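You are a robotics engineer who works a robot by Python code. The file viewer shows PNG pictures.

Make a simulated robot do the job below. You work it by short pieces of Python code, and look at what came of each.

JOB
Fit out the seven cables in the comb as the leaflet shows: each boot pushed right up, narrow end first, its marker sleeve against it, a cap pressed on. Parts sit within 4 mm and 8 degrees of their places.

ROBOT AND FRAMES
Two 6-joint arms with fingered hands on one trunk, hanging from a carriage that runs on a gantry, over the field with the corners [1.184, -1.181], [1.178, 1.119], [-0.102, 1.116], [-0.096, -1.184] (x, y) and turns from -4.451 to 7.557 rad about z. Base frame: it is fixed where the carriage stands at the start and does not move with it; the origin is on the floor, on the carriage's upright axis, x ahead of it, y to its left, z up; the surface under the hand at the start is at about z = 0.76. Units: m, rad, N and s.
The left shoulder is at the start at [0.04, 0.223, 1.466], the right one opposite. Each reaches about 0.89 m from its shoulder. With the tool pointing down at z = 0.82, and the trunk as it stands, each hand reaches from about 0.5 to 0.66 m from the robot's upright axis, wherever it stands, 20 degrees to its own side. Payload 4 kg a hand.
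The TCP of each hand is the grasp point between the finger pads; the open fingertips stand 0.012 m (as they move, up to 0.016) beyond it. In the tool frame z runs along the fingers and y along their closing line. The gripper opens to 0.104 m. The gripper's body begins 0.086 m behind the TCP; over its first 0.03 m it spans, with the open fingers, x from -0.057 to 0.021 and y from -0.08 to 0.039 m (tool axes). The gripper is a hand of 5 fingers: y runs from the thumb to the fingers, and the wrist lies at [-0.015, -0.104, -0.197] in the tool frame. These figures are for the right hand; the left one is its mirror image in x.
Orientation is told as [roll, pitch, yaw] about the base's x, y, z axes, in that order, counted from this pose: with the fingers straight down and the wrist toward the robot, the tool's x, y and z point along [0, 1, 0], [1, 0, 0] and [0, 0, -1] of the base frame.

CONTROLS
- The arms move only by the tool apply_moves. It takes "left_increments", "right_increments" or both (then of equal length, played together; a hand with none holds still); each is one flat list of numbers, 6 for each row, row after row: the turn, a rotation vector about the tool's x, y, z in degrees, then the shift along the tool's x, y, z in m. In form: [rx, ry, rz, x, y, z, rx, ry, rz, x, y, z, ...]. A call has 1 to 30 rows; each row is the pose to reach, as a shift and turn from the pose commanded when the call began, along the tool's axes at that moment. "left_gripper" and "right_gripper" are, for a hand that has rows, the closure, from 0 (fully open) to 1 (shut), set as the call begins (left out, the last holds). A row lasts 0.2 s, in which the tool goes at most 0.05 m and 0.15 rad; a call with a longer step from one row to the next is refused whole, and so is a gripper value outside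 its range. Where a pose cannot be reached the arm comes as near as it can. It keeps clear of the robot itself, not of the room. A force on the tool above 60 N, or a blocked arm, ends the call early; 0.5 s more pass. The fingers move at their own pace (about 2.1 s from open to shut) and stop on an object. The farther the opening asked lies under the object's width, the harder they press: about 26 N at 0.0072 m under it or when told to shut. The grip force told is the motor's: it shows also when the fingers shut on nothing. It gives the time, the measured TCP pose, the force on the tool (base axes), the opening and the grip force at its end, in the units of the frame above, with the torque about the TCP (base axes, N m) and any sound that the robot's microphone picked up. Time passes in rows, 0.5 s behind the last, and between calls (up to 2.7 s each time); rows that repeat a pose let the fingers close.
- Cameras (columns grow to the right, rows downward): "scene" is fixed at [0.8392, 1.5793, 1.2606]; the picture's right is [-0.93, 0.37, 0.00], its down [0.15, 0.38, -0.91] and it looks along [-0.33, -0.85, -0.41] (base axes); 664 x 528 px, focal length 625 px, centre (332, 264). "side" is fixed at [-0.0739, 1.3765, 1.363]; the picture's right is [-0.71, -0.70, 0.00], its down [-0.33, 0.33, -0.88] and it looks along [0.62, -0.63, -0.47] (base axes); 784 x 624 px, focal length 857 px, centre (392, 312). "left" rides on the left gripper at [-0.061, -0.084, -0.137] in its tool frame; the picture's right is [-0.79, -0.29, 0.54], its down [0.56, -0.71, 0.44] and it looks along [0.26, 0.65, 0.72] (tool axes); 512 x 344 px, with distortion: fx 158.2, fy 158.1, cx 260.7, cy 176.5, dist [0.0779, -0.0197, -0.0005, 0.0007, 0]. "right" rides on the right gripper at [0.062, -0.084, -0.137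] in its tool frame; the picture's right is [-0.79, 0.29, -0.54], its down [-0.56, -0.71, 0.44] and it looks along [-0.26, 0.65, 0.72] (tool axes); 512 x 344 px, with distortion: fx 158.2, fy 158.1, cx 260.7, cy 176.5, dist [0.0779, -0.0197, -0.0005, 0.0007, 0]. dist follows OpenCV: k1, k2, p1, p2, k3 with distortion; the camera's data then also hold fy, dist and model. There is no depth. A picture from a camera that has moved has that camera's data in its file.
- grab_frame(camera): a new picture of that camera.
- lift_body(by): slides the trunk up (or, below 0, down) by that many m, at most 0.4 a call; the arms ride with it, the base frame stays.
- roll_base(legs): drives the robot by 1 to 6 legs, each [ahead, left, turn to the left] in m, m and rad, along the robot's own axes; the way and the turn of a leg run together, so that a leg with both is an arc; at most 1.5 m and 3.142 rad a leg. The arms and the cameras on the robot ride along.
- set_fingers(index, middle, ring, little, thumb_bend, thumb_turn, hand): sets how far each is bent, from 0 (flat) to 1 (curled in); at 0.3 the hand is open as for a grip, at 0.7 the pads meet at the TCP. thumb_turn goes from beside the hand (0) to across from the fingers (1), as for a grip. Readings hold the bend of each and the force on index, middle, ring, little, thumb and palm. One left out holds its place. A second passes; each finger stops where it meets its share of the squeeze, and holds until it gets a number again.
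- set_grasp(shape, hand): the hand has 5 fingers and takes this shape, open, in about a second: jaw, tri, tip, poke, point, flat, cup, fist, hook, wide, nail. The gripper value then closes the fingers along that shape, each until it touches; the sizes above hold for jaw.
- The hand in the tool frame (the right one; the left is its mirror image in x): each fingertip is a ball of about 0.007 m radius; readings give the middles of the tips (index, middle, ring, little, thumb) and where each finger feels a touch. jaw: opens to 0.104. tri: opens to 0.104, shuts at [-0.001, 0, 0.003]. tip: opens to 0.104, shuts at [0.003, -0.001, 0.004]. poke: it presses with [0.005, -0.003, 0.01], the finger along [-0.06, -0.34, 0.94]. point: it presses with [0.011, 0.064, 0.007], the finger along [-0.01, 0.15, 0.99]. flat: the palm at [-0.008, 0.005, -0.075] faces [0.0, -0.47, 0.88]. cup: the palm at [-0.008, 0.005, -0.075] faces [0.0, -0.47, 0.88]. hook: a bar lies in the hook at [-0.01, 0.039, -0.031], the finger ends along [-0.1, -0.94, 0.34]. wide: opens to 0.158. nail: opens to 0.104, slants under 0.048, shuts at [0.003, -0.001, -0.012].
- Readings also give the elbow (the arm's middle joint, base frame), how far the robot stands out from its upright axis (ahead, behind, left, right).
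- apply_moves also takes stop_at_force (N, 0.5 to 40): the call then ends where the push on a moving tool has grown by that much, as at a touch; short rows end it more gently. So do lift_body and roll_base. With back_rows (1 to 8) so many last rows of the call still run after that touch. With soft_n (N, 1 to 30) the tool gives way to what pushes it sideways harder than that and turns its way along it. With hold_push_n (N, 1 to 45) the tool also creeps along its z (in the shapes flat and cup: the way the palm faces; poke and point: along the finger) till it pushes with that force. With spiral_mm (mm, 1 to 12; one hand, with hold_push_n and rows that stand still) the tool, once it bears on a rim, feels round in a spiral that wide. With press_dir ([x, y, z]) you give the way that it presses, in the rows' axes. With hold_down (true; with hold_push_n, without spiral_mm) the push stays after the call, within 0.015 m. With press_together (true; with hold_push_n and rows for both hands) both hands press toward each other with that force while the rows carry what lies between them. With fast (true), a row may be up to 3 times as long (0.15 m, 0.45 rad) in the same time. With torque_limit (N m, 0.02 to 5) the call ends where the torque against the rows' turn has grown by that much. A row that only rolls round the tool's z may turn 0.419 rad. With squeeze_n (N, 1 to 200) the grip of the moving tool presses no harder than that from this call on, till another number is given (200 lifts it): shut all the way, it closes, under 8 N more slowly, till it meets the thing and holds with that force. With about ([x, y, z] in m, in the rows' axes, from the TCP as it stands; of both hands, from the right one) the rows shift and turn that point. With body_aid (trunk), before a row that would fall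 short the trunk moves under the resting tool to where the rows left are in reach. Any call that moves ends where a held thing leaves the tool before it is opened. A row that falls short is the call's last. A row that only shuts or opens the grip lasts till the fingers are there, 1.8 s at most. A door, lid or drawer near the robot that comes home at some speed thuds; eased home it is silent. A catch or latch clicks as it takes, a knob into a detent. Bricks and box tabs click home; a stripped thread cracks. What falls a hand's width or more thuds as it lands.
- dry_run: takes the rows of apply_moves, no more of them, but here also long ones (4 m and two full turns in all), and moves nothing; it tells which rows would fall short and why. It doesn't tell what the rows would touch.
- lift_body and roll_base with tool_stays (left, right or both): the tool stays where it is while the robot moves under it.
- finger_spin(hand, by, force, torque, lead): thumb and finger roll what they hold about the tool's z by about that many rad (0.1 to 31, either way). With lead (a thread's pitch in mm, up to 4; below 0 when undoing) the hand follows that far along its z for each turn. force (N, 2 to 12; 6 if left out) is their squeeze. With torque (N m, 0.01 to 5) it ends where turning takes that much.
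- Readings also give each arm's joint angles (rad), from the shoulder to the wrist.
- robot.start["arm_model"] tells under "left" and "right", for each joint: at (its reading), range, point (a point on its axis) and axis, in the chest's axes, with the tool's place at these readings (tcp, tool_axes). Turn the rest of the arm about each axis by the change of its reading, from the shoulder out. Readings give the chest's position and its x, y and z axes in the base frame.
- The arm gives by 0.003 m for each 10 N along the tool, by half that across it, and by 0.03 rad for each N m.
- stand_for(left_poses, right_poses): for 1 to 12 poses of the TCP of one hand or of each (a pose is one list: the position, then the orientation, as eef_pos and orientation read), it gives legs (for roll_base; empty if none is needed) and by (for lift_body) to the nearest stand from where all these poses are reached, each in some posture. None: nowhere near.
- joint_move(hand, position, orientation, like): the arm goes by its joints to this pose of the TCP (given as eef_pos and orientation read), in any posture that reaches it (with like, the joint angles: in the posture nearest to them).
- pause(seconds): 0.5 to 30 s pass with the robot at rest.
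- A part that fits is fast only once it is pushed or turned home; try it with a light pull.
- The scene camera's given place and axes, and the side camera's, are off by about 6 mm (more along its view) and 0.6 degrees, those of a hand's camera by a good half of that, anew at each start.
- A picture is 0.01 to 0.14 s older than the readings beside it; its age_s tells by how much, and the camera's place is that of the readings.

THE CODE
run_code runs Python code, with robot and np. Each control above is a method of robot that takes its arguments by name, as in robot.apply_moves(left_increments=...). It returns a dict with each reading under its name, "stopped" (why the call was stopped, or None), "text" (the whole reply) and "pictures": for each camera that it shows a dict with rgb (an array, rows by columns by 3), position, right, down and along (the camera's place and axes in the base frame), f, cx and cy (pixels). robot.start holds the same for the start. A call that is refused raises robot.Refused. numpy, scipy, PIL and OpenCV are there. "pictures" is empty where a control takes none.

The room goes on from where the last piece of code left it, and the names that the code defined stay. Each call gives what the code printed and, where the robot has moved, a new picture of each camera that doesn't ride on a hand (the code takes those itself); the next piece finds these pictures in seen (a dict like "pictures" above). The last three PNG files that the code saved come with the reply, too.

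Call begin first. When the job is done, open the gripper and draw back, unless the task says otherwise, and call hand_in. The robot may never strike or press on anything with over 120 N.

Request:
begin()

```text
The code runs in /workdir/runs/start0.
time_s: 0.0
left_eef_pos: [0.3451, 0.4581, 1.0037]
left_orientation: [0.0, -0.001, -0.003]
left_ft_force: [0.3, 0.4, -0.1]
left_moment: [-0.01, 0.02, 0.0]
left_gripper_width: 0.1038
left_grip_force: 0.1
left_shape: jaw
left_bend: [0.3, 0.3, 0.3, 0.3, 0.3, 0.98]
left_finger forces: [0.0, 0.0, 0.1, 0.1, 0.0, 0.1]
left_fingertips: [[-0.0114, 0.0575, 0.0028], [0.0092, 0.0583, 0.0039], [0.0306, 0.0591, 0.0], [0.0552, 0.0542, -0.0183], [-0.0001, -0.0595, 0.0015]]
left_joint angles: [-0.766, 1.129, 0.0, 2.033, 0.279, -0.548, 0.883]
left_elbow: [-0.0407, 0.5337, 1.3378]
right_eef_pos: [0.592, -0.4252, 1.0537]
right_orientation: [0.001, 0.0, 0.0]
right_ft_force: [1.1, -0.6, 0.0]
right_moment: [0.0, 0.01, -0.01]
right_gripper_width: 0.1037
right_grip_force: 0.2
right_shape: jaw
right_bend: [0.3, 0.3, 0.3, 0.3, 0.3, 0.98]
right_finger forces: [0.1, 0.0, 0.0, 0.0, 0.1, 0.0]
right_fingertips: [[0.0116, 0.0578, 0.0022], [-0.0103, 0.0592, 0.0036], [-0.0312, 0.0585, 0.0001], [-0.0549, 0.0549, -0.0178], [-0.0002, -0.0598, 0.0023]]
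right_joint angles: [0.386, 0.396, 0.0, 1.492, 0.407, -1.239, -0.031]
right_elbow: [0.1862, -0.3552, 1.183]
trunk travel left (down, up): [-0.639, 0.161]
robot x, y, heading: [0.0037, -0.0021, 0.003]
stands out: [0.668, 0.112, 0.612, 0.487]
chest position: [0.0001, -0.0002, 1.4662]
chest axes: [[1.0, 0.0, 0.0], [0.0, 1.0, 0.0], [0.0, 0.0, 1.0]]
at 0 s; pictures: scene, side
```

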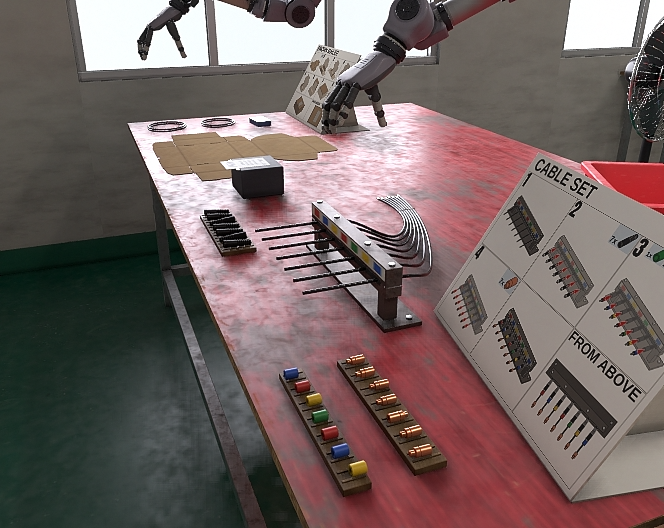

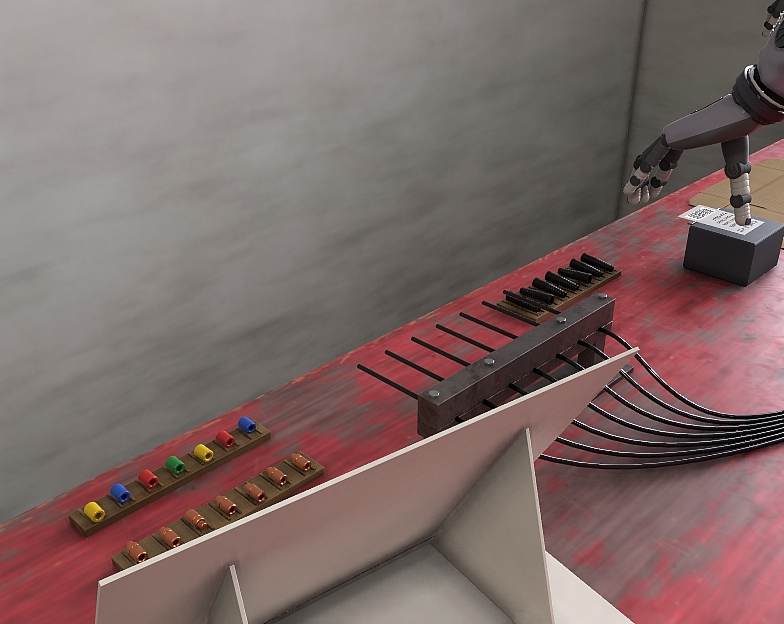

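```python
import numpy as np, cv2, json
from PIL import Image
print(robot.start.keys())
print(robot.start['arm_model'])
for k,p in robot.start['pictures'].items():
    print(k,{a:b for a,b in p.items() if a!='rgb'})
def save(img,name,scale=1,box=None):
    if isinstance(img,dict): img=img['rgb']
    img=np.asarray(img)
    if box is not None:
        x0,y0,x1,y1=box; img=img[y0:y1,x0:x1]
    if scale!=1: img=cv2.resize(img,None,fx=scale,fy=scale,interpolation=cv2.INTER_CUBIC)
    Image.fromarray(img).save(name)
P=robot.start['pictures']
save(P['scene'],'a.png',4,(430,140,664,510))
save(P['scene'],'b.png',4,(190,180,450,340))
l=robot.grab_frame(camera='left'); print(l.keys())
```

```text
dict_keys(['stopped', 'text', 'time_s', 'left_eef_pos', 'left_orientation', 'left_ft_force', 'left_moment', 'left_gripper_width', 'left_grip_force', 'left_shape', 'left_bend', 'left_finger forces', 'left_fingertips', 'left_joint angles', 'left_elbow', 'right_eef_pos', 'right_orientation', 'right_ft_force', 'right_moment', 'right_gripper_width', 'right_grip_force', 'right_shape', 'right_bend', 'right_finger forces', 'right_fingertips', 'right_joint angles', 'right_elbow', 'trunk travel left (down, up)', 'robot x, y, heading', 'stands out', 'chest position', 'chest axes', 'pictures', 'arm_model'])
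{'left': {'at': [-0.7662, 1.12905, 0.0, 2.03366, 0.27943, -0.54734, 0.88366], 'range': [[-1.15192, 2.96706], [-0.40143, 2.56563], [0.0, 0.0], [0.03491, 2.51327], [-2.86234, 2.86234], [-2.00713, 2.00713], [-3.00197, 3.00197]], 'point': [[0.04, 0.1524, 0.0], [0.04, 0.223, 0.0], [0.0094, 0.3163, -0.0318], [-0.0402, 0.5341, -0.127], [0.0383, 0.5187, -0.1924], [0.2402, 0.4736, -0.2648], [0.2733, 0.4735, -0.3087]], 'axis': [[0.0, -1.0, 0.0], [0.7205, 0.0, -0.6934], [0.0, 0.0, 0.0], [-0.6268, -0.4276, -0.6514], [-0.7771, 0.4036, 0.4829], [-0.6181, -0.634, -0.4647], [-0.6019, 0.0014, 0.7986]], 'slides': [False, False, False, False, False, False, False], 'tcp': [0.3446, 0.4583, -0.462], 'tool_axes': [[0.0011, 1.0, -0.0009], [1.0, -0.0011, 0.0001], [0.0001, -0.0009, -1.0]]}, 'right': {'at': [0.38554, 0.39689, 0.0, 1.49295, 0.40579, -1.23901, -0.03194], 'range': [[-1.15192, 2.96706], [-0.40143, 2.56563], [0.0, 0.0], [0.03491, 2.51327], [-2.86234, 2.86234], [-2.00713, 2.00713], [-3.00197, 3.00197]], 'point': [[0.04, -0.1523, 0.0], [0.04, -0.223, 0.0], [0.0758, -0.2629, -0.0882], [0.1874, -0.356, -0.2827], [0.2897, -0.3707, -0.2789], [0.4877, -0.4395, -0.2152], [0.5208, -0.4395, -0.2592]], 'axis': [[0.0, -1.0, 0.0], [-0.9266, 0.0, -0.3761], [0.0, 0.0, 0.0], [-0.1454, -0.9223, 0.3582], [0.9507, -0.03, 0.3085], [-0.0255, -0.9995, -0.0187], [0.6018, -0.0004, -0.7987]], 'slides': [False, False, False, False, False, False, False], 'tcp': [0.5922, -0.4246, -0.4125], 'tool_axes': [[0.0, 1.0, -0.0005], [1.0, 0.0, 0.0], [0.0, -0.0005, -1.0]]}}
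scene {'position': array([0.8392, 1.5793, 1.2606]), 'right': array([-0.9309,  0.3652,  0.    ]), 'down': array([ 0.1499,  0.382 , -0.9119]), 'along': array([-0.333 , -0.8489, -0.4104]), 'f': 624.8, 'cx': 332.0, 'cy': 264.0, 'age_s': 0.072}
right {'position': array([ 0.5081, -0.3627,  1.1893]), 'right': array([ 0.2871, -0.7892,  0.5429]), 'down': array([-0.7078, -0.5567, -0.4348]), 'along': array([ 0.6454, -0.2595, -0.7185]), 'f': 158.2, 'cx': 260.7, 'cy': 176.5, 'fy': 158.1, 'dist': array([ 0.0779, -0.0197, -0.0005,  0.0007,  0.    ]), 'model': 'radial', 'age_s': 0.019}
left {'position': array([0.2591, 0.3979, 1.1401]), 'right': array([-0.2904, -0.7891, -0.5412]), 'down': array([-0.7041,  0.5593, -0.4376]), 'along': array([ 0.648 ,  0.2539, -0.7181]), 'f': 158.2, 'cx': 260.7, 'cy': 176.5, 'fy': 158.1, 'dist': array([ 0.0779, -0.0197, -0.0005,  0.0007,  0.    ]), 'model': 'radial', 'age_s': 0.036}
side {'position': array([-0.0739,  1.3765,  1.363 ]), 'right': array([-0.7101, -0.7041,  0.    ]), 'down': array([-0.3308,  0.3336, -0.8828]), 'along': array([ 0.6216, -0.6268, -0.4698]), 'f': 857.2, 'cx': 392.0, 'cy': 312.0, 'age_s': 0.114}
dict_keys(['stopped', 'text', 'taken', 'pictures'])
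at 0 s; pictures: a.png, b.png
```

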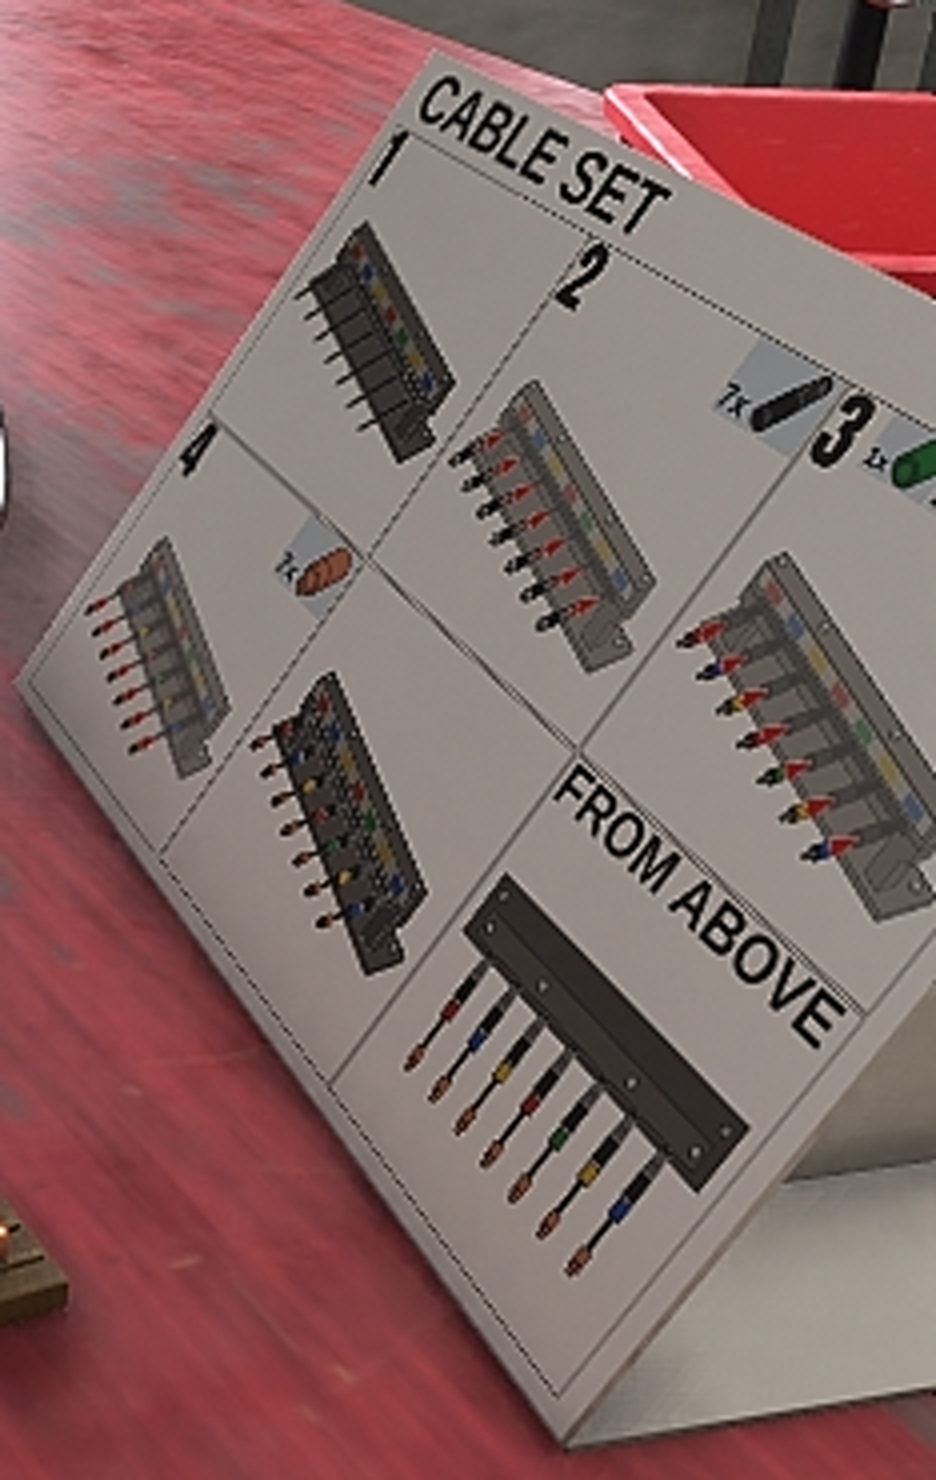

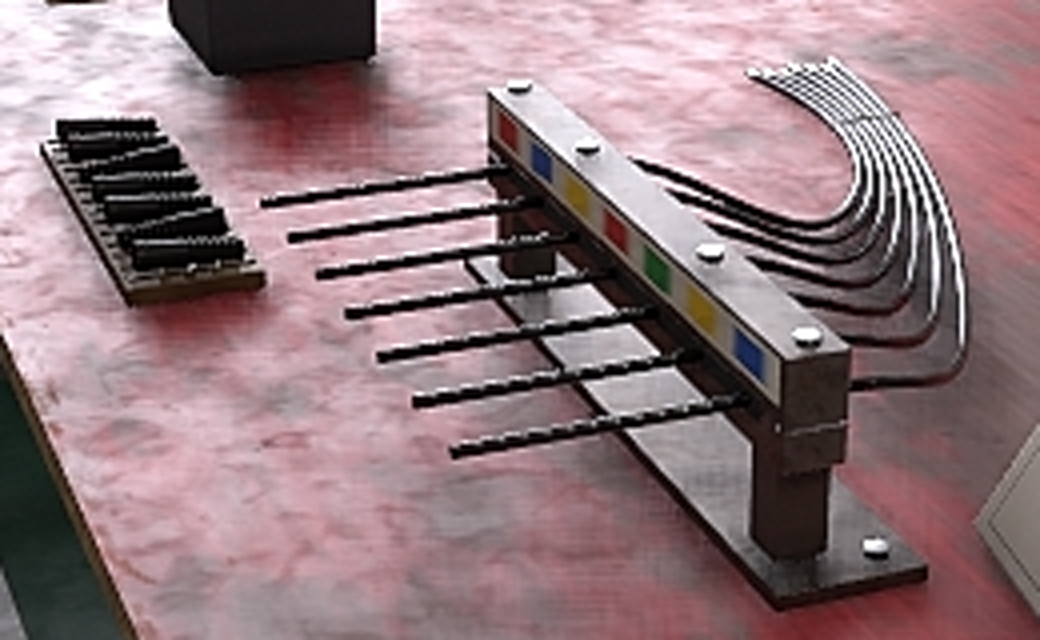

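```python
save(P['side'],'a.png',4,(340,240,660,460))
save(P['side'],'b.png',5,(60,400,340,580))
save(P['scene'],'c.png',6,(270,345,460,505))
```

```text
at 0 s; pictures: a.png, b.png, c.png
```

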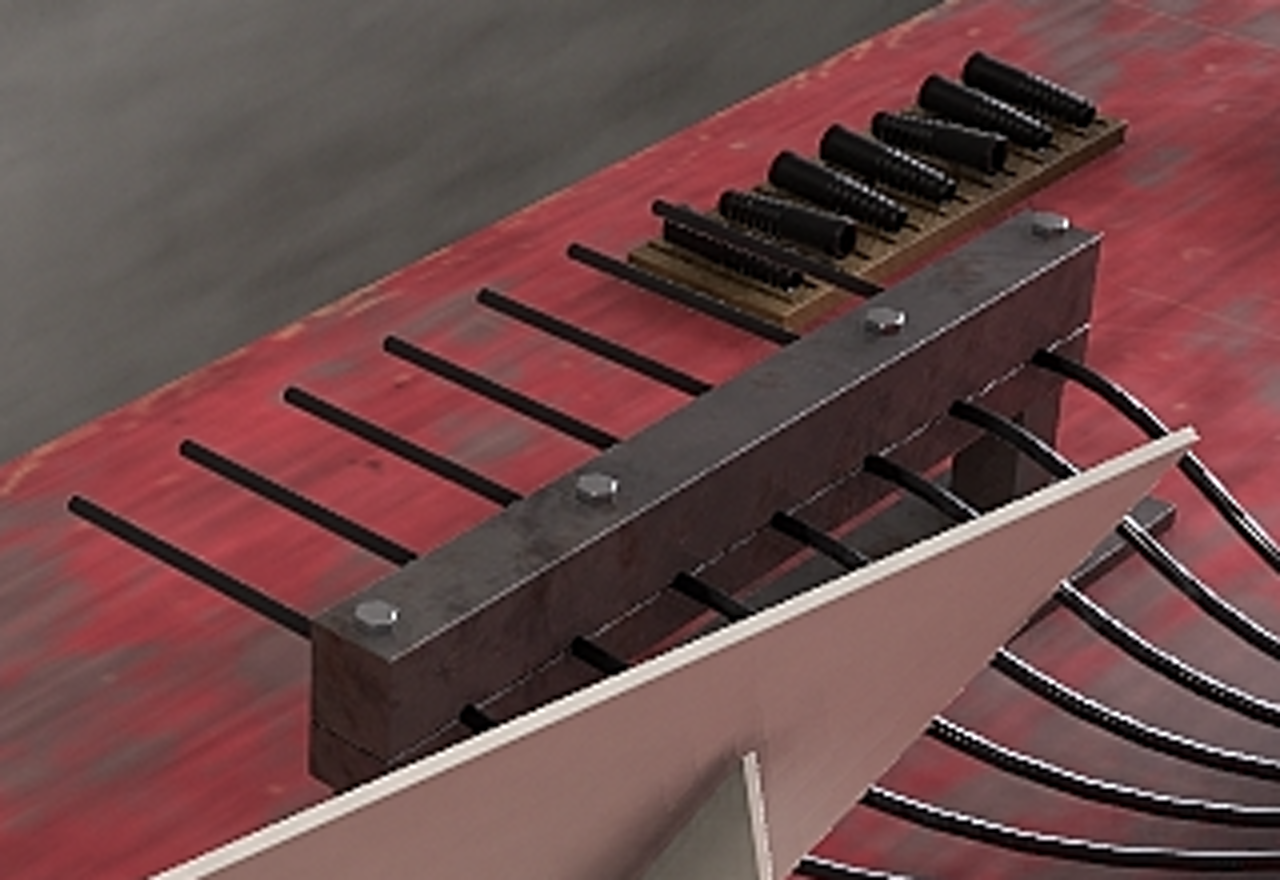

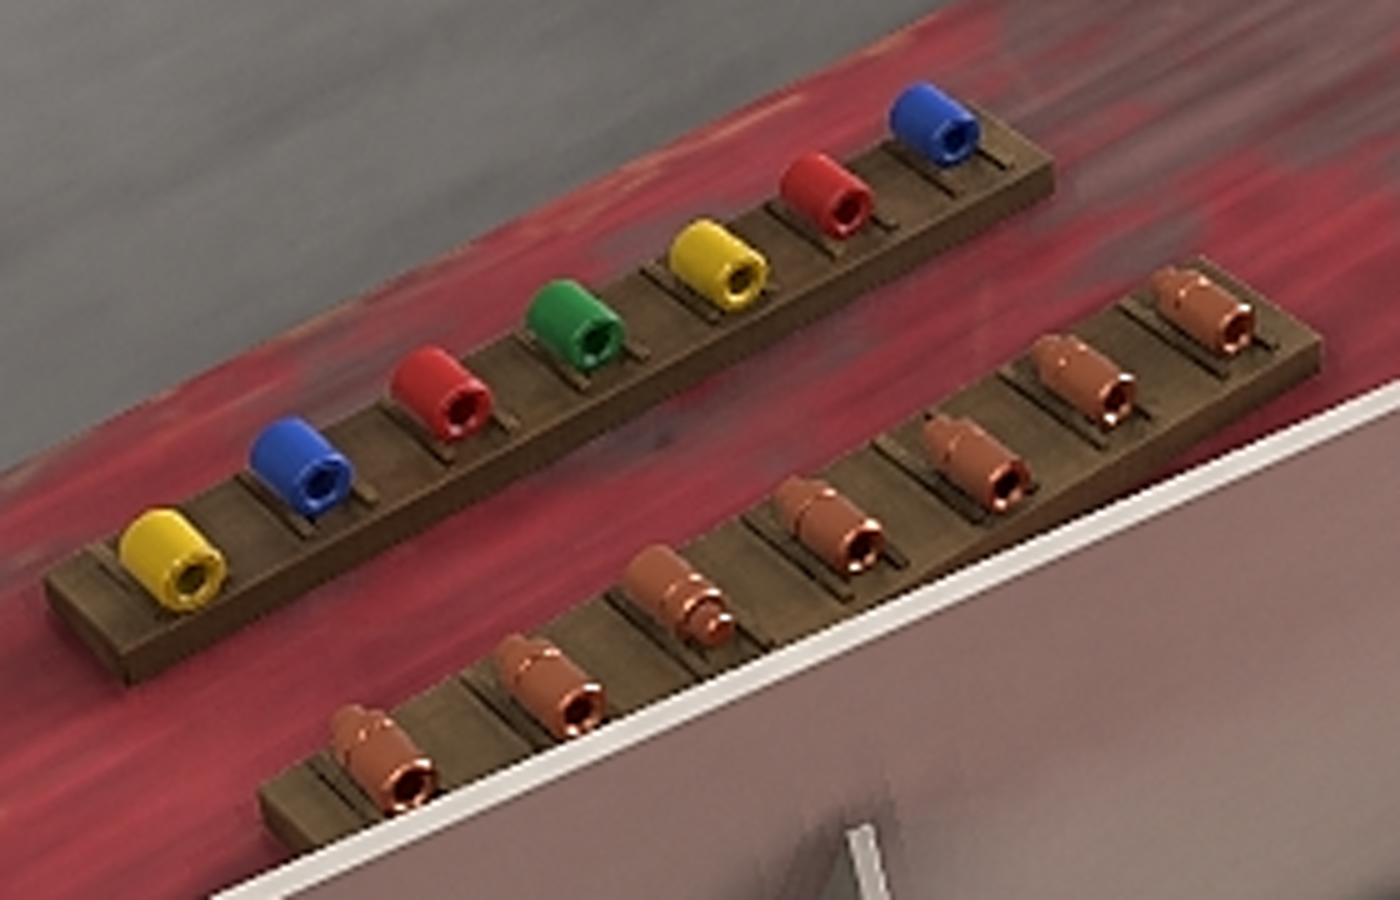

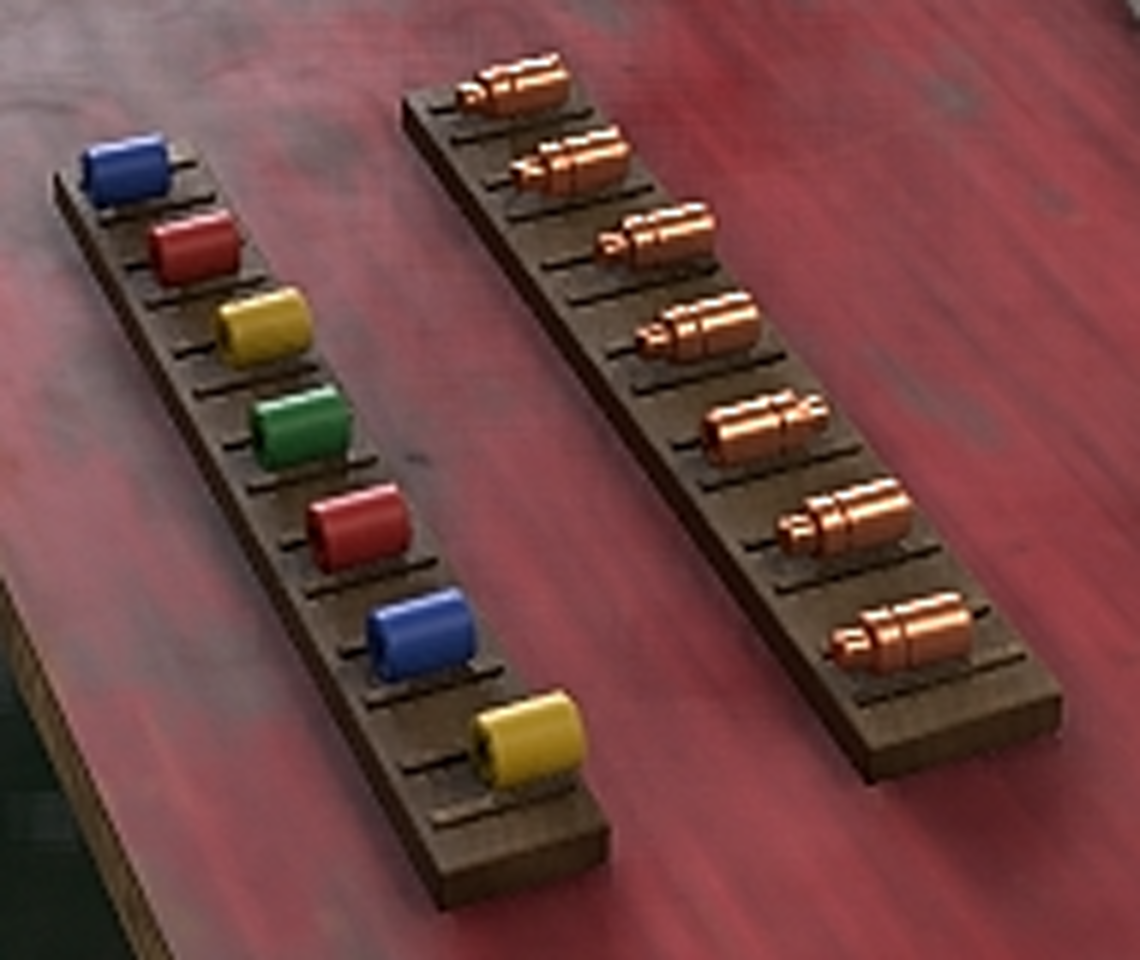

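```python
save(P['left'],'d.png',2)
save(P['right'],'e.png',2)
print(l['text'], l['taken'])
```

```text
taken
at 0 s; pictures: d.png, e.png
```

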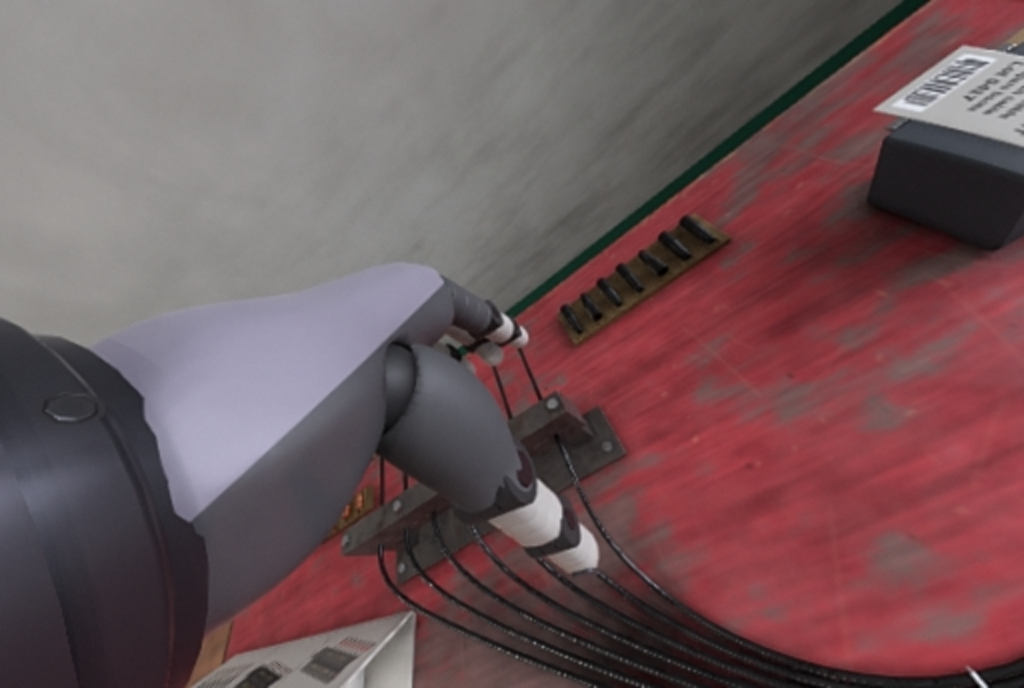

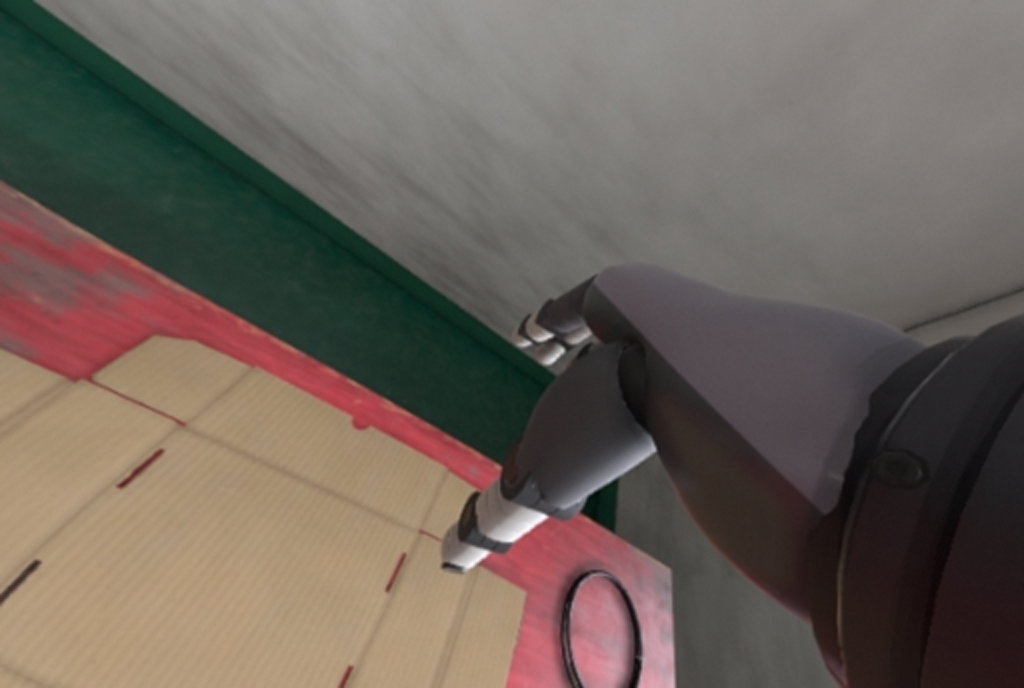

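```python
from scipy.spatial.transform import Rotation as Rot
from scipy.optimize import least_squares
np.set_printoptions(precision=4,suppress=True,linewidth=170)
def camR(c): 
    M=np.array([c['right'],c['down'],c['along']],float).T
    U,S,Vt=np.linalg.svd(M); return U@Vt
def ray(c,uv):
    u,v=uv
    if 'dist' in c:
        K=np.array([[c['f'],0,c['cx']],[0,c['fy'],c['cy']],[0,0,1]])
        xd=np.array([(u-c['cx'])/c['f'],(v-c['cy'])/c['fy']]); x=xd.copy()
        k1,k2,p1,p2,k3=c['dist']
        for _ in range(50):
            r2=x@x; rad=1+k1*r2+k2*r2**2+k3*r2**3
            dx=np.array([2*p1*x[0]*x[1]+p2*(r2+2*x[0]**2),p1*(r2+2*x[1]**2)+2*p2*x[0]*x[1]])
            x=(xd-dx)/rad
        d=np.array([x[0],x[1],1])
    else:
        d=np.array([(u-c['cx'])/c['f'],(v-c['cy'])/c['f'],1])
    d=camR(c)@d
    return np.array(c['position'],float),d/np.linalg.norm(d)
def proj(c,X):
    X=np.atleast_2d(np.asarray(X,float))
    q=(X-np.array(c['position']))@camR(c)
    x=q[:,0]/q[:,2]; y=q[:,1]/q[:,2]
    fy=c.get('fy',c['f'])
    if 'dist' in c:
        k1,k2,p1,p2,k3=c['dist']; r2=x*x+y*y; rad=1+k1*r2+k2*r2**2+k3*r2**3
        x,y=x*rad+2*p1*x*y+p2*(r2+2*x*x), y*rad+p1*(r2+2*y*y)+2*p2*x*y
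    return np.stack([c['f']*x+c['cx'],fy*y+c['cy']],1)
def tri(obs):
    A=np.zeros((3,3));b=np.zeros(3);rs=[]
    for c,uv in obs:
        o,d=ray(c,uv);M=np.eye(3)-np.outer(d,d);A+=M;b+=M@o;rs.append((o,d))
    X=np.linalg.solve(A,b)
    return X,[round(float(np.linalg.norm(np.cross(X-o,d)))*1000,1) for o,d in rs]
def onz(c,uv,z):
    o,d=ray(c,uv); return o+d*(z-o[2])/d[2]
def cp(p,x0,y0,s): return (p[0]/s+x0,p[1]/s+y0)
S,D=P['scene'],P['side']
ts=[(262,204),(289,238),(317,275),(346,314),(378,358),(413,403),(451,453)]
td=[(655,207),(571,249),(481,294),(386,343),(287,394),(183,446),(72,501)]
for a,b in zip(ts,td): print('tip',tri([(S,cp(a,190,180,4)),(D,cp(b,340,240,4))]))
for a,b in zip([(519,86),(587,147),(710,251),(807,335)],[(1048,222),(885,319),(597,486),(377,613)]): print('bolt',tri([(S,cp(a,190,180,4)),(D,cp(b,340,240,4))]))
for a,b in zip([(125,171),(195,249),(264,328),(301,428),(360,527),(421,634),(529,740)],[(934,124),(826,195),(718,264),(576,324),(440,393),(302,466),(172,559)]): print('sleeve',tri([(S,cp(a,270,345,6)),(D,cp(b,60,400,5))]))
for a,b in zip([(525,86),(585,162),(668,236),(712,325),(752,428),(862,517),(915,633)],[(1210,312),(1092,385),(985,467),(835,527),(670,590),(560,690),(390,765)]): print('cap',tri([(S,cp(a,270,345,6)),(D,cp(b,60,400,5))]))
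for a,b in zip([(107,127),(118,145),(130,160),(145,182),(157,207),(172,226),(187,251)],[(1030,90),(985,112),(940,142),(888,163),(838,190),(788,222),(735,252)]): print('boot',tri([(S,cp(a,190,180,4)),(D,cp(b,340,240,4))]))
print('comb corner',tri([(S,cp((782,362),190,180,4)),(D,cp((314,624),340,240,4))]),tri([(S,cp((850,348),190,180,4)),(D,cp((391,661),340,240,4))]))
print('leaflet top corner',tri([(S,(538,152)),(D,(639,348))]))
for uv in [(435,311),(571,502),(664,487)]: print(onz(S,uv,0.76))
for uv in [(128,124),(290,527),(410,103)]: print('table',onz(S,uv,0.76))
```

```text
tip (array([0.5706, 0.5036, 0.8291]), [4.8, 4.8])
tip (array([0.5704, 0.5499, 0.8295]), [4.6, 4.6])
tip (array([0.5707, 0.5965, 0.8295]), [4.5, 4.5])
tip (array([0.5712, 0.6428, 0.8294]), [5.0, 5.0])
tip (array([0.5715, 0.689 , 0.8288]), [4.8, 4.8])
tip (array([0.5716, 0.7352, 0.8292]), [4.8, 4.8])
tip (array([0.5718, 0.7817, 0.8294]), [4.7, 4.7])
bolt (array([0.4319, 0.4787, 0.8633]), [4.3, 4.3])
bolt (array([0.432 , 0.5693, 0.8622]), [4.1, 4.1])
bolt (array([0.4324, 0.7087, 0.8629]), [4.8, 4.8])
bolt (array([0.4329, 0.8002, 0.8629]), [4.9, 4.9])
sleeve (array([0.6315, 0.9054, 0.7768]), [6.0, 6.0])
sleeve (array([0.6265, 0.9395, 0.7769]), [6.1, 6.1])
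sleeve (array([0.6222, 0.9718, 0.777 ]), [6.2, 6.2])
sleeve (array([0.6265, 1.0058, 0.7769]), [6.3, 6.3])
sleeve (array([0.6265, 1.0393, 0.7773]), [6.5, 6.5])
sleeve (array([0.6266, 1.0718, 0.7768]), [6.8, 6.8])
sleeve (array([0.619 , 1.1052, 0.777 ]), [7.0, 7.0])
cap (array([0.5329, 0.9037, 0.7749]), [6.0, 6.0])
cap (array([0.5324, 0.9371, 0.7743]), [6.4, 6.4])
cap (array([0.5271, 0.9698, 0.7742]), [6.4, 6.4])
cap (array([0.5329, 1.0037, 0.7753]), [6.6, 6.6])
cap (array([0.5407, 1.0383, 0.7756]), [6.8, 6.8])
cap (array([0.5322, 1.0695, 0.7746]), [6.6, 6.6])
cap (array([0.5385, 1.103 , 0.7741]), [7.2, 7.2])
boot (array([0.5898, 0.2268, 0.7782]), [5.6, 5.6])
boot (array([0.5904, 0.2588, 0.7784]), [5.3, 5.3])
boot (array([0.5899, 0.2911, 0.7784]), [7.4, 7.4])
boot (array([0.59  , 0.3271, 0.7797]), [5.9, 5.9])
boot (array([0.5911, 0.3587, 0.7778]), [5.1, 5.1])
boot (array([0.5903, 0.3918, 0.7777]), [6.5, 6.5])
boot (array([0.5905, 0.4247, 0.7766]), [6.2, 6.2])
comb corner (array([0.4473, 0.809 , 0.8573]), [5.3, 5.3]) (array([0.419 , 0.8098, 0.859 ]), [5.0, 5.0])
leaflet top corner (array([0.2013, 0.8195, 1.0213]), [3.8, 3.8])
[0.3425 0.785  0.76  ]
[0.4217 1.2069 0.76  ]
[0.3125 1.2266 0.76  ]
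table [ 0.687  -0.9809  0.76  ]
table [0.7085 1.1301 0.76  ]
table [-0.5531 -0.9943  0.76  ]
at 0 s; pictures: none, as the robot has not moved
```

```python
import time,datetime
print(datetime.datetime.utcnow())
for sh in ['tri','nail','tip']:
    r=robot.set_grasp(shape=sh,hand='right')
    print(sh,r['right_gripper_width'],r['right_bend'],r['right_fingertips'])
    for g in [0.6,0.75,0.86]:
        r=robot.apply_moves(right_increments=[0]*6,right_gripper=g)
        print(' ',g,r['time_s'],r['right_gripper_width'],r['right_bend'],r['right_fingertips'])
    save(r['pictures']['right'] if 'right' in r['pictures'] else robot.grab_frame(camera='right')['pictures']['right'],sh+'.png',2)
print(r['text']); print(r['pictures'].keys())
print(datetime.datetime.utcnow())
```

```text
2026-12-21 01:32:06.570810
tri 0.104 [0.3, 0.3, 0.92, 0.92, 0.3, 0.98] [[0.0116, 0.0578, 0.0022], [-0.0103, 0.0592, 0.0036], [-0.0257, -0.0073, -0.0493], [-0.0424, -0.011, -0.0551], [-0.0002, -0.0598, 0.0023]]
  0.6 2.6 0.0409 [0.53, 0.54, 0.95, 0.96, 0.55, 1.0] [[0.0083, 0.0282, 0.0042], [-0.0097, 0.0274, 0.0037], [-0.0259, -0.0069, -0.0544], [-0.0419, -0.0103, -0.0623], [0.0001, -0.0287, 0.0034]]
  0.75 4.0 0.0254 [0.62, 0.61, 0.95, 0.97, 0.6, 1.0] [[0.0065, 0.0173, 0.0043], [-0.0097, 0.0191, 0.0029], [-0.0262, -0.0077, -0.0558], [-0.0419, -0.0103, -0.0623], [-0.0004, -0.0168, 0.0019]]
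  0.86 5.0 0.0152 [0.67, 0.66, 0.96, 0.97, 0.64, 1.0] [[0.0062, 0.0113, 0.0024], [-0.0107, 0.0133, 0.0027], [-0.0256, -0.007, -0.0561], [-0.0426, -0.0095, -0.0628], [0.0, -0.0113, 0.0026]]
nail 0.0973 [0.33, 0.9, 0.95, 0.96, 0.33, 0.98] [[0.0099, 0.0532, 0.0048], [-0.0097, -0.0043, -0.0423], [-0.0256, -0.007, -0.0561], [-0.0421, -0.0098, -0.0622], [-0.0001, -0.0579, 0.0017]]
  0.6 7.6 0.0422 [0.64, 0.93, 0.95, 0.96, 0.4, 1.0] [[0.0087, 0.0266, -0.0122], [-0.0101, -0.0041, -0.047], [-0.0256, -0.007, -0.0561], [-0.0421, -0.0098, -0.0622], [0.0003, -0.0305, -0.0136]]
  0.75 9.1 0.0256 [0.72, 0.93, 0.95, 0.96, 0.5, 1.0] [[0.0084, 0.0177, -0.0123], [-0.0101, -0.0041, -0.047], [-0.0263, -0.0074, -0.0548], [-0.0422, -0.0105, -0.0607], [-0.0001, -0.0204, -0.0136]]
  0.86 10.4 0.013 [0.73, 0.93, 0.95, 0.96, 0.5, 1.0] [[0.0071, 0.0126, -0.0119], [-0.0101, -0.0041, -0.047], [-0.0269, -0.0071, -0.0565], [-0.0425, -0.0099, -0.0627], [0.0009, -0.0151, -0.0134]]
tip 0.0995 [0.33, 0.93, 0.95, 0.96, 0.32, 0.98] [[0.0097, 0.0541, 0.0043], [-0.0101, -0.0041, -0.047], [-0.0269, -0.0071, -0.0565], [-0.0425, -0.0099, -0.0627], [0.0, -0.0563, 0.0022]]
  0.6 13.4 0.0398 [0.55, 0.93, 0.95, 0.96, 0.55, 1.0] [[0.0086, 0.0274, 0.0039], [-0.0101, -0.0041, -0.047], [-0.0263, -0.0062, -0.0553], [-0.0418, -0.0096, -0.0614], [0.0005, -0.0275, 0.0027]]
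  0.75 14.7 0.0229 [0.65, 0.94, 0.96, 0.97, 0.62, 1.0] [[0.0072, 0.015, 0.0028], [-0.0099, -0.004, -0.0482], [-0.0259, -0.0066, -0.0562], [-0.0421, -0.0107, -0.0619], [-0.0011, -0.0162, 0.0024]]
  0.86 15.8 0.014 [0.72, 0.95, 0.97, 0.98, 0.65, 1.0] [[0.0061, 0.005, 0.0007], [-0.0103, -0.0045, -0.0495], [-0.0259, -0.0064, -0.0578], [-0.0418, -0.0093, -0.0651], [0.0011, -0.0039, 0.0]]
time_s: 15.8
left_eef_pos: [0.3451, 0.4581, 1.0037]
left_orientation: [-0.002, -0.001, -0.003]
left_ft_force: [-0.4, 0.7, -0.5]
left_mean force: [0.07, -0.03, 0.19]
left_moment: [0.04, -0.01, -0.03]
left_gripper_width: 0.1038
left_grip_force: 0.1
left_shape: jaw
left_bend: [0.3, 0.3, 0.3, 0.3, 0.3, 0.98]
left_finger forces: [0.0, 0.0, 0.1, 0.0, 0.1, 0.0]
left_fingertips: [[-0.0114, 0.0575, 0.0028], [0.0092, 0.0583, 0.0039], [0.0306, 0.0591, 0.0], [0.0552, 0.0542, -0.0183], [-0.0001, -0.0595, 0.0015]]
left_joint angles: [-0.766, 1.129, 0.0, 2.033, 0.279, -0.548, 0.883]
left_elbow: [-0.0407, 0.5337, 1.3378]
right_eef_pos: [0.592, -0.4252, 1.0537]
right_orientation: [0.001, 0.0, 0.0]
right_ft_force: [0.4, -0.2, 0.1]
right_mean force: [0.2, -0.02, -0.16]
right_moment: [0.01, 0.05, -0.01]
right_gripper_width: 0.014
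right_grip_force: 0.2
right_shape: tip
right_bend: [0.72, 0.95, 0.97, 0.98, 0.65, 1.0]
right_finger forces: [0.0, 0.0, 0.0, 0.0, 0.0, 0.1]
right_fingertips: [[0.0061, 0.005, 0.0007], [-0.0103, -0.0045, -0.0495], [-0.0259, -0.0064, -0.0578], [-0.0418, -0.0093, -0.0651], [0.0011, -0.0039, 0.0]]
right_joint angles: [0.386, 0.396, 0.0, 1.492, 0.405, -1.239, -0.031]
right_elbow: [0.1862, -0.3552, 1.183]
right joints allow a turn about the tool's z of: [2.269, -1.396]
trunk travel left (down, up): [-0.639, 0.161]
robot x, y, heading: [0.0037, -0.0021, 0.003]
stands out: [0.634, 0.112, 0.612, 0.487]
chest position: [0.0001, -0.0002, 1.4662]
chest axes: [[1.0, 0.0, 0.0], [0.0, 1.0, 0.0], [0.0, 0.0, 1.0]]
dict_keys([])
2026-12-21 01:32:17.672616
at 16 s; pictures: scene, side, tri.png, nail.png, tip.png
```

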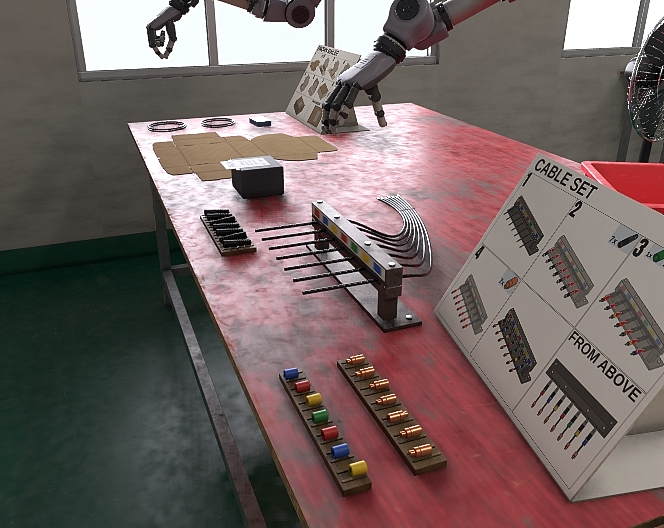

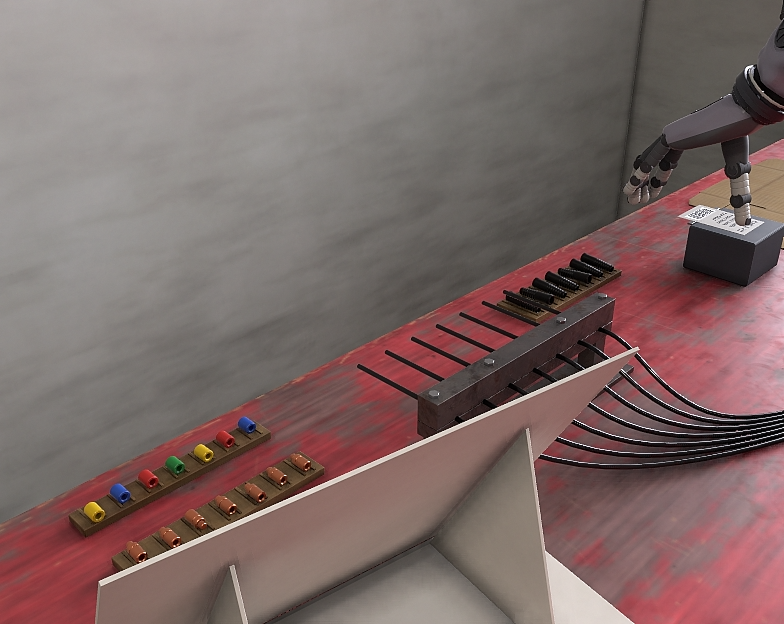

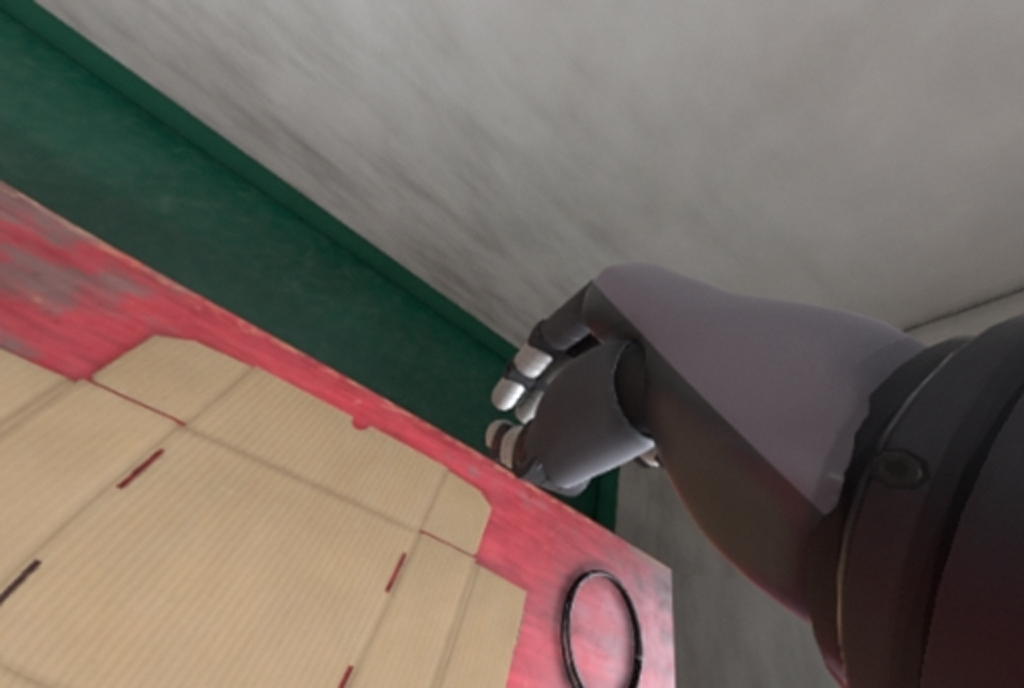

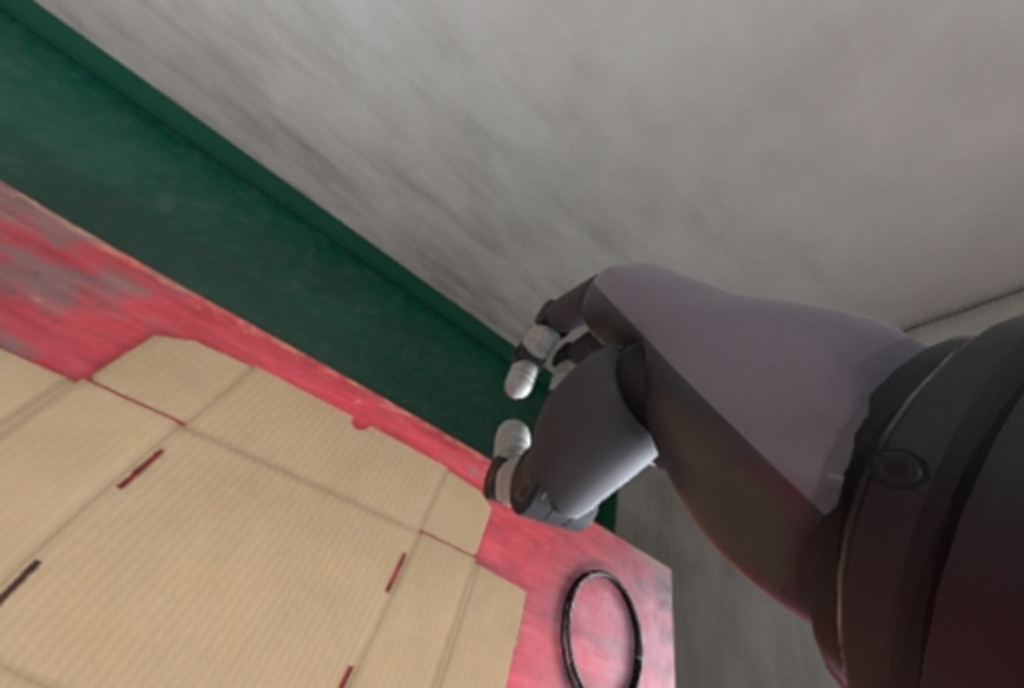

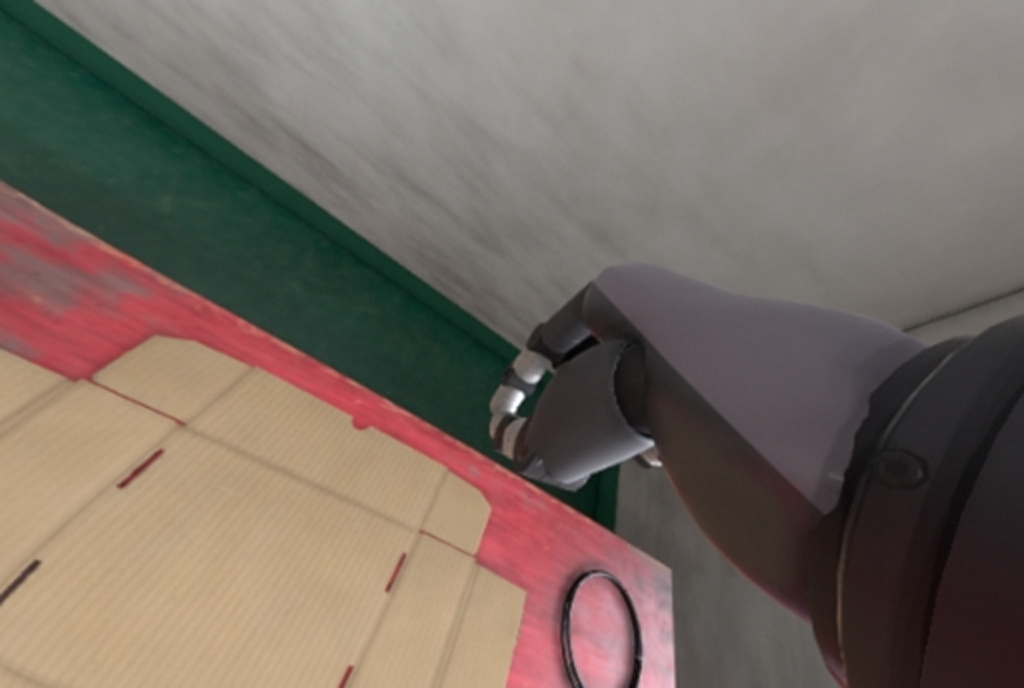

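```python
R0=np.array([[0,1,0],[1,0,0],[0,0,-1]],float).T
def o2R(o): return Rot.from_euler('xyz',o).as_matrix()@R0
def R2o(R): return Rot.from_matrix(R@R0.T).as_euler('xyz')
ST={'r':r}
def upd(r):
    if 'right_eef_pos' in r: ST['r']=r
    return r
def pose(h='right'):
    r=ST['r']; return np.array(r[h+'_eef_pos'],float),o2R(r[h+'_orientation'])
def rows_to(p,R,h='right',step=0.03,rstep=0.1,n=None,frm=None):
    p0,Rc=pose(h) if frm is None else frm
    d=Rc.T@(np.array(p)-p0); rv=Rot.from_matrix(Rc.T@R).as_rotvec()
    if n is None: n=max(1,int(np.ceil(max(np.linalg.norm(d)/step,np.linalg.norm(rv)/rstep))))
    return [list(np.degrees(rv)*k/n)+list(d*k/n) for k in range(1,n+1)]
def flat(rows): return [float(x) for r_ in rows for x in r_]
def am(rows,h='right',g=None,**kw):
    a={h+'_increments':flat(rows)}
    if g is not None: a[h+'_gripper']=float(g)
    r=upd(robot.apply_moves(**a,**kw))
    if r['stopped']: print('  STOPPED:',r['stopped'])
    return r
def goto(p,R=None,h='right',step=0.03,rstep=0.1,g=None,**kw):
    if R is None: R=pose(h)[1]
    rows=rows_to(p,R,h,step,rstep)
    while len(rows)>30:
        r=am(rows[:30],h,g,**kw)
        if r['stopped']: return r
        rows=rows_to(p,R,h,step,rstep)
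    return am(rows,h,g,**kw)
def st(h='right'):
    r=ST['r']; print('t',r['time_s'],'pos',r[h+'_eef_pos'],'ori',r[h+'_orientation'],'F',r[h+'_ft_force'],r.get(h+'_mean force',''),'w',r[h+'_gripper_width'],'gf',r[h+'_grip_force'],'ff',r[h+'_finger forces'])
def grab(c): return robot.grab_frame(camera=c)['pictures'][c]
AM=robot.start['arm_model']
def fk(q,h='right'):
    m=AM[h]; T=np.eye(4); pts=[]
    for i in range(7):
        a=np.array(m['axis'][i]); p=np.array(m['point'][i])
        pts.append((T@np.r_[p,1])[:3])
        if np.linalg.norm(a)<0.5: continue
        Rm=Rot.from_rotvec(a/np.linalg.norm(a)*(q[i]-m['at'][i])).as_matrix()
        Ti=np.eye(4);Ti[:3,:3]=Rm;Ti[:3,3]=p-Rm@p;T=T@Ti
    return (T@np.r_[m['tcp'],1])[:3],T[:3,:3]@np.array(m['tool_axes']).T,pts
def ik(p,R,q0,h='right'):
    idx=[0,1,3,4,5,6]; rg=np.array(AM[h]['range'])[idx]
    def f(x):
        q=np.zeros(7);q[idx]=x;pp,RR,_=fk(q,h)
        return np.r_[pp-p,0.2*Rot.from_matrix(RR@R.T).as_rotvec()]
    s=least_squares(f,np.clip(np.array(q0)[idx],rg[:,0]+1e-4,rg[:,1]-1e-4),bounds=(rg[:,0],rg[:,1]))
    q=np.zeros(7);q[idx]=s.x
    return q,np.linalg.norm(s.fun)
q0=ST['r']['right_joint angles']
for dz in [-0.68,-0.6,-0.5,-0.42]:
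  for yy in [-0.15,-0.3]:
    out=[]
    for xx in [0.2,0.3,0.4,0.5,0.6,0.7]:
        q,e=ik(np.array([xx,yy,dz]),R0,q0)
        out.append('%.1f:%s'%(xx,np.round(q[[0,1,3,4,5,6]],1) if e<1e-3 else 'x'))
    print(dz,yy,' '.join(out))
```

```text
-0.68 -0.15 0.2:[-0.7 -0.3  1.6 -0.3 -0.3 -0. ] 0.3:[-0.4 -0.3  1.5 -0.4 -0.4  0.1] 0.4:[-0.1 -0.3  1.3 -0.4 -0.5  0.2] 0.5:[ 0.2 -0.2  0.9 -0.4 -0.5  0.3] 0.6:x 0.7:x
-0.68 -0.3 0.2:[-0.7  0.1  1.7  0.1 -0.3  0. ] 0.3:[-0.4  0.1  1.6  0.1 -0.5 -0. ] 0.4:[-0.1  0.1  1.4  0.1 -0.6 -0. ] 0.5:[ 0.2  0.1  1.   0.1 -0.5 -0.1] 0.6:x 0.7:x
-0.6 -0.15 0.2:x 0.3:x 0.4:[-0.2 -0.3  1.6 -0.3 -0.8 -0. ] 0.5:[ 0.1 -0.3  1.3 -0.3 -0.8  0.1] 0.6:[ 0.4 -0.2  0.9 -0.3 -0.7  0.2] 0.7:x
-0.6 -0.3 0.2:[-0.8  0.1  2.   0.  -0.5  0.1] 0.3:[-0.5  0.1  1.9  0.1 -0.7  0.1] 0.4:[-0.2  0.1  1.7  0.1 -0.8  0. ] 0.5:[ 0.1  0.1  1.4  0.1 -0.8 -0. ] 0.6:[ 0.4  0.1  0.9  0.1 -0.7 -0. ] 0.7:x
-0.5 -0.15 0.2:x 0.3:x 0.4:x 0.5:[ 0.1 -0.4  1.7 -0.3 -1.1 -0. ] 0.6:[ 0.4 -0.3  1.3 -0.3 -1.   0.1] 0.7:[ 0.7 -0.2  0.7 -0.3 -0.8  0.2]
-0.5 -0.3 0.2:[-0.9  0.2  2.3  0.  -0.8  0.2] 0.3:[-0.6  0.2  2.2  0.1 -1.   0.1] 0.4:[-0.3  0.1  2.   0.1 -1.1  0.1] 0.5:[ 0.   0.1  1.7  0.1 -1.1  0. ] 0.6:[ 0.4  0.1  1.3  0.1 -1.1 -0. ] 0.7:[ 0.7  0.   0.7  0.1 -0.8 -0.1]
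-0.42 -0.15 0.2:x 0.3:x 0.4:x 0.5:x 0.6:[ 0.4 -0.3  1.5 -0.3 -1.2  0. ] 0.7:[ 0.7 -0.2  1.  -0.3 -1.   0.1]
-0.42 -0.3 0.2:x 0.3:[-0.6  0.3  2.5  0.1 -1.2  0.2] 0.4:[-0.2  0.2  2.2  0.1 -1.4  0.1] 0.5:[ 0.1  0.1  1.9  0.1 -1.4  0. ] 0.6:[ 0.4  0.1  1.6  0.1 -1.3 -0. ] 0.7:[ 0.7  0.1  1.   0.1 -1.1 -0. ]
at 16 s; pictures: none, as the robot has not moved
```

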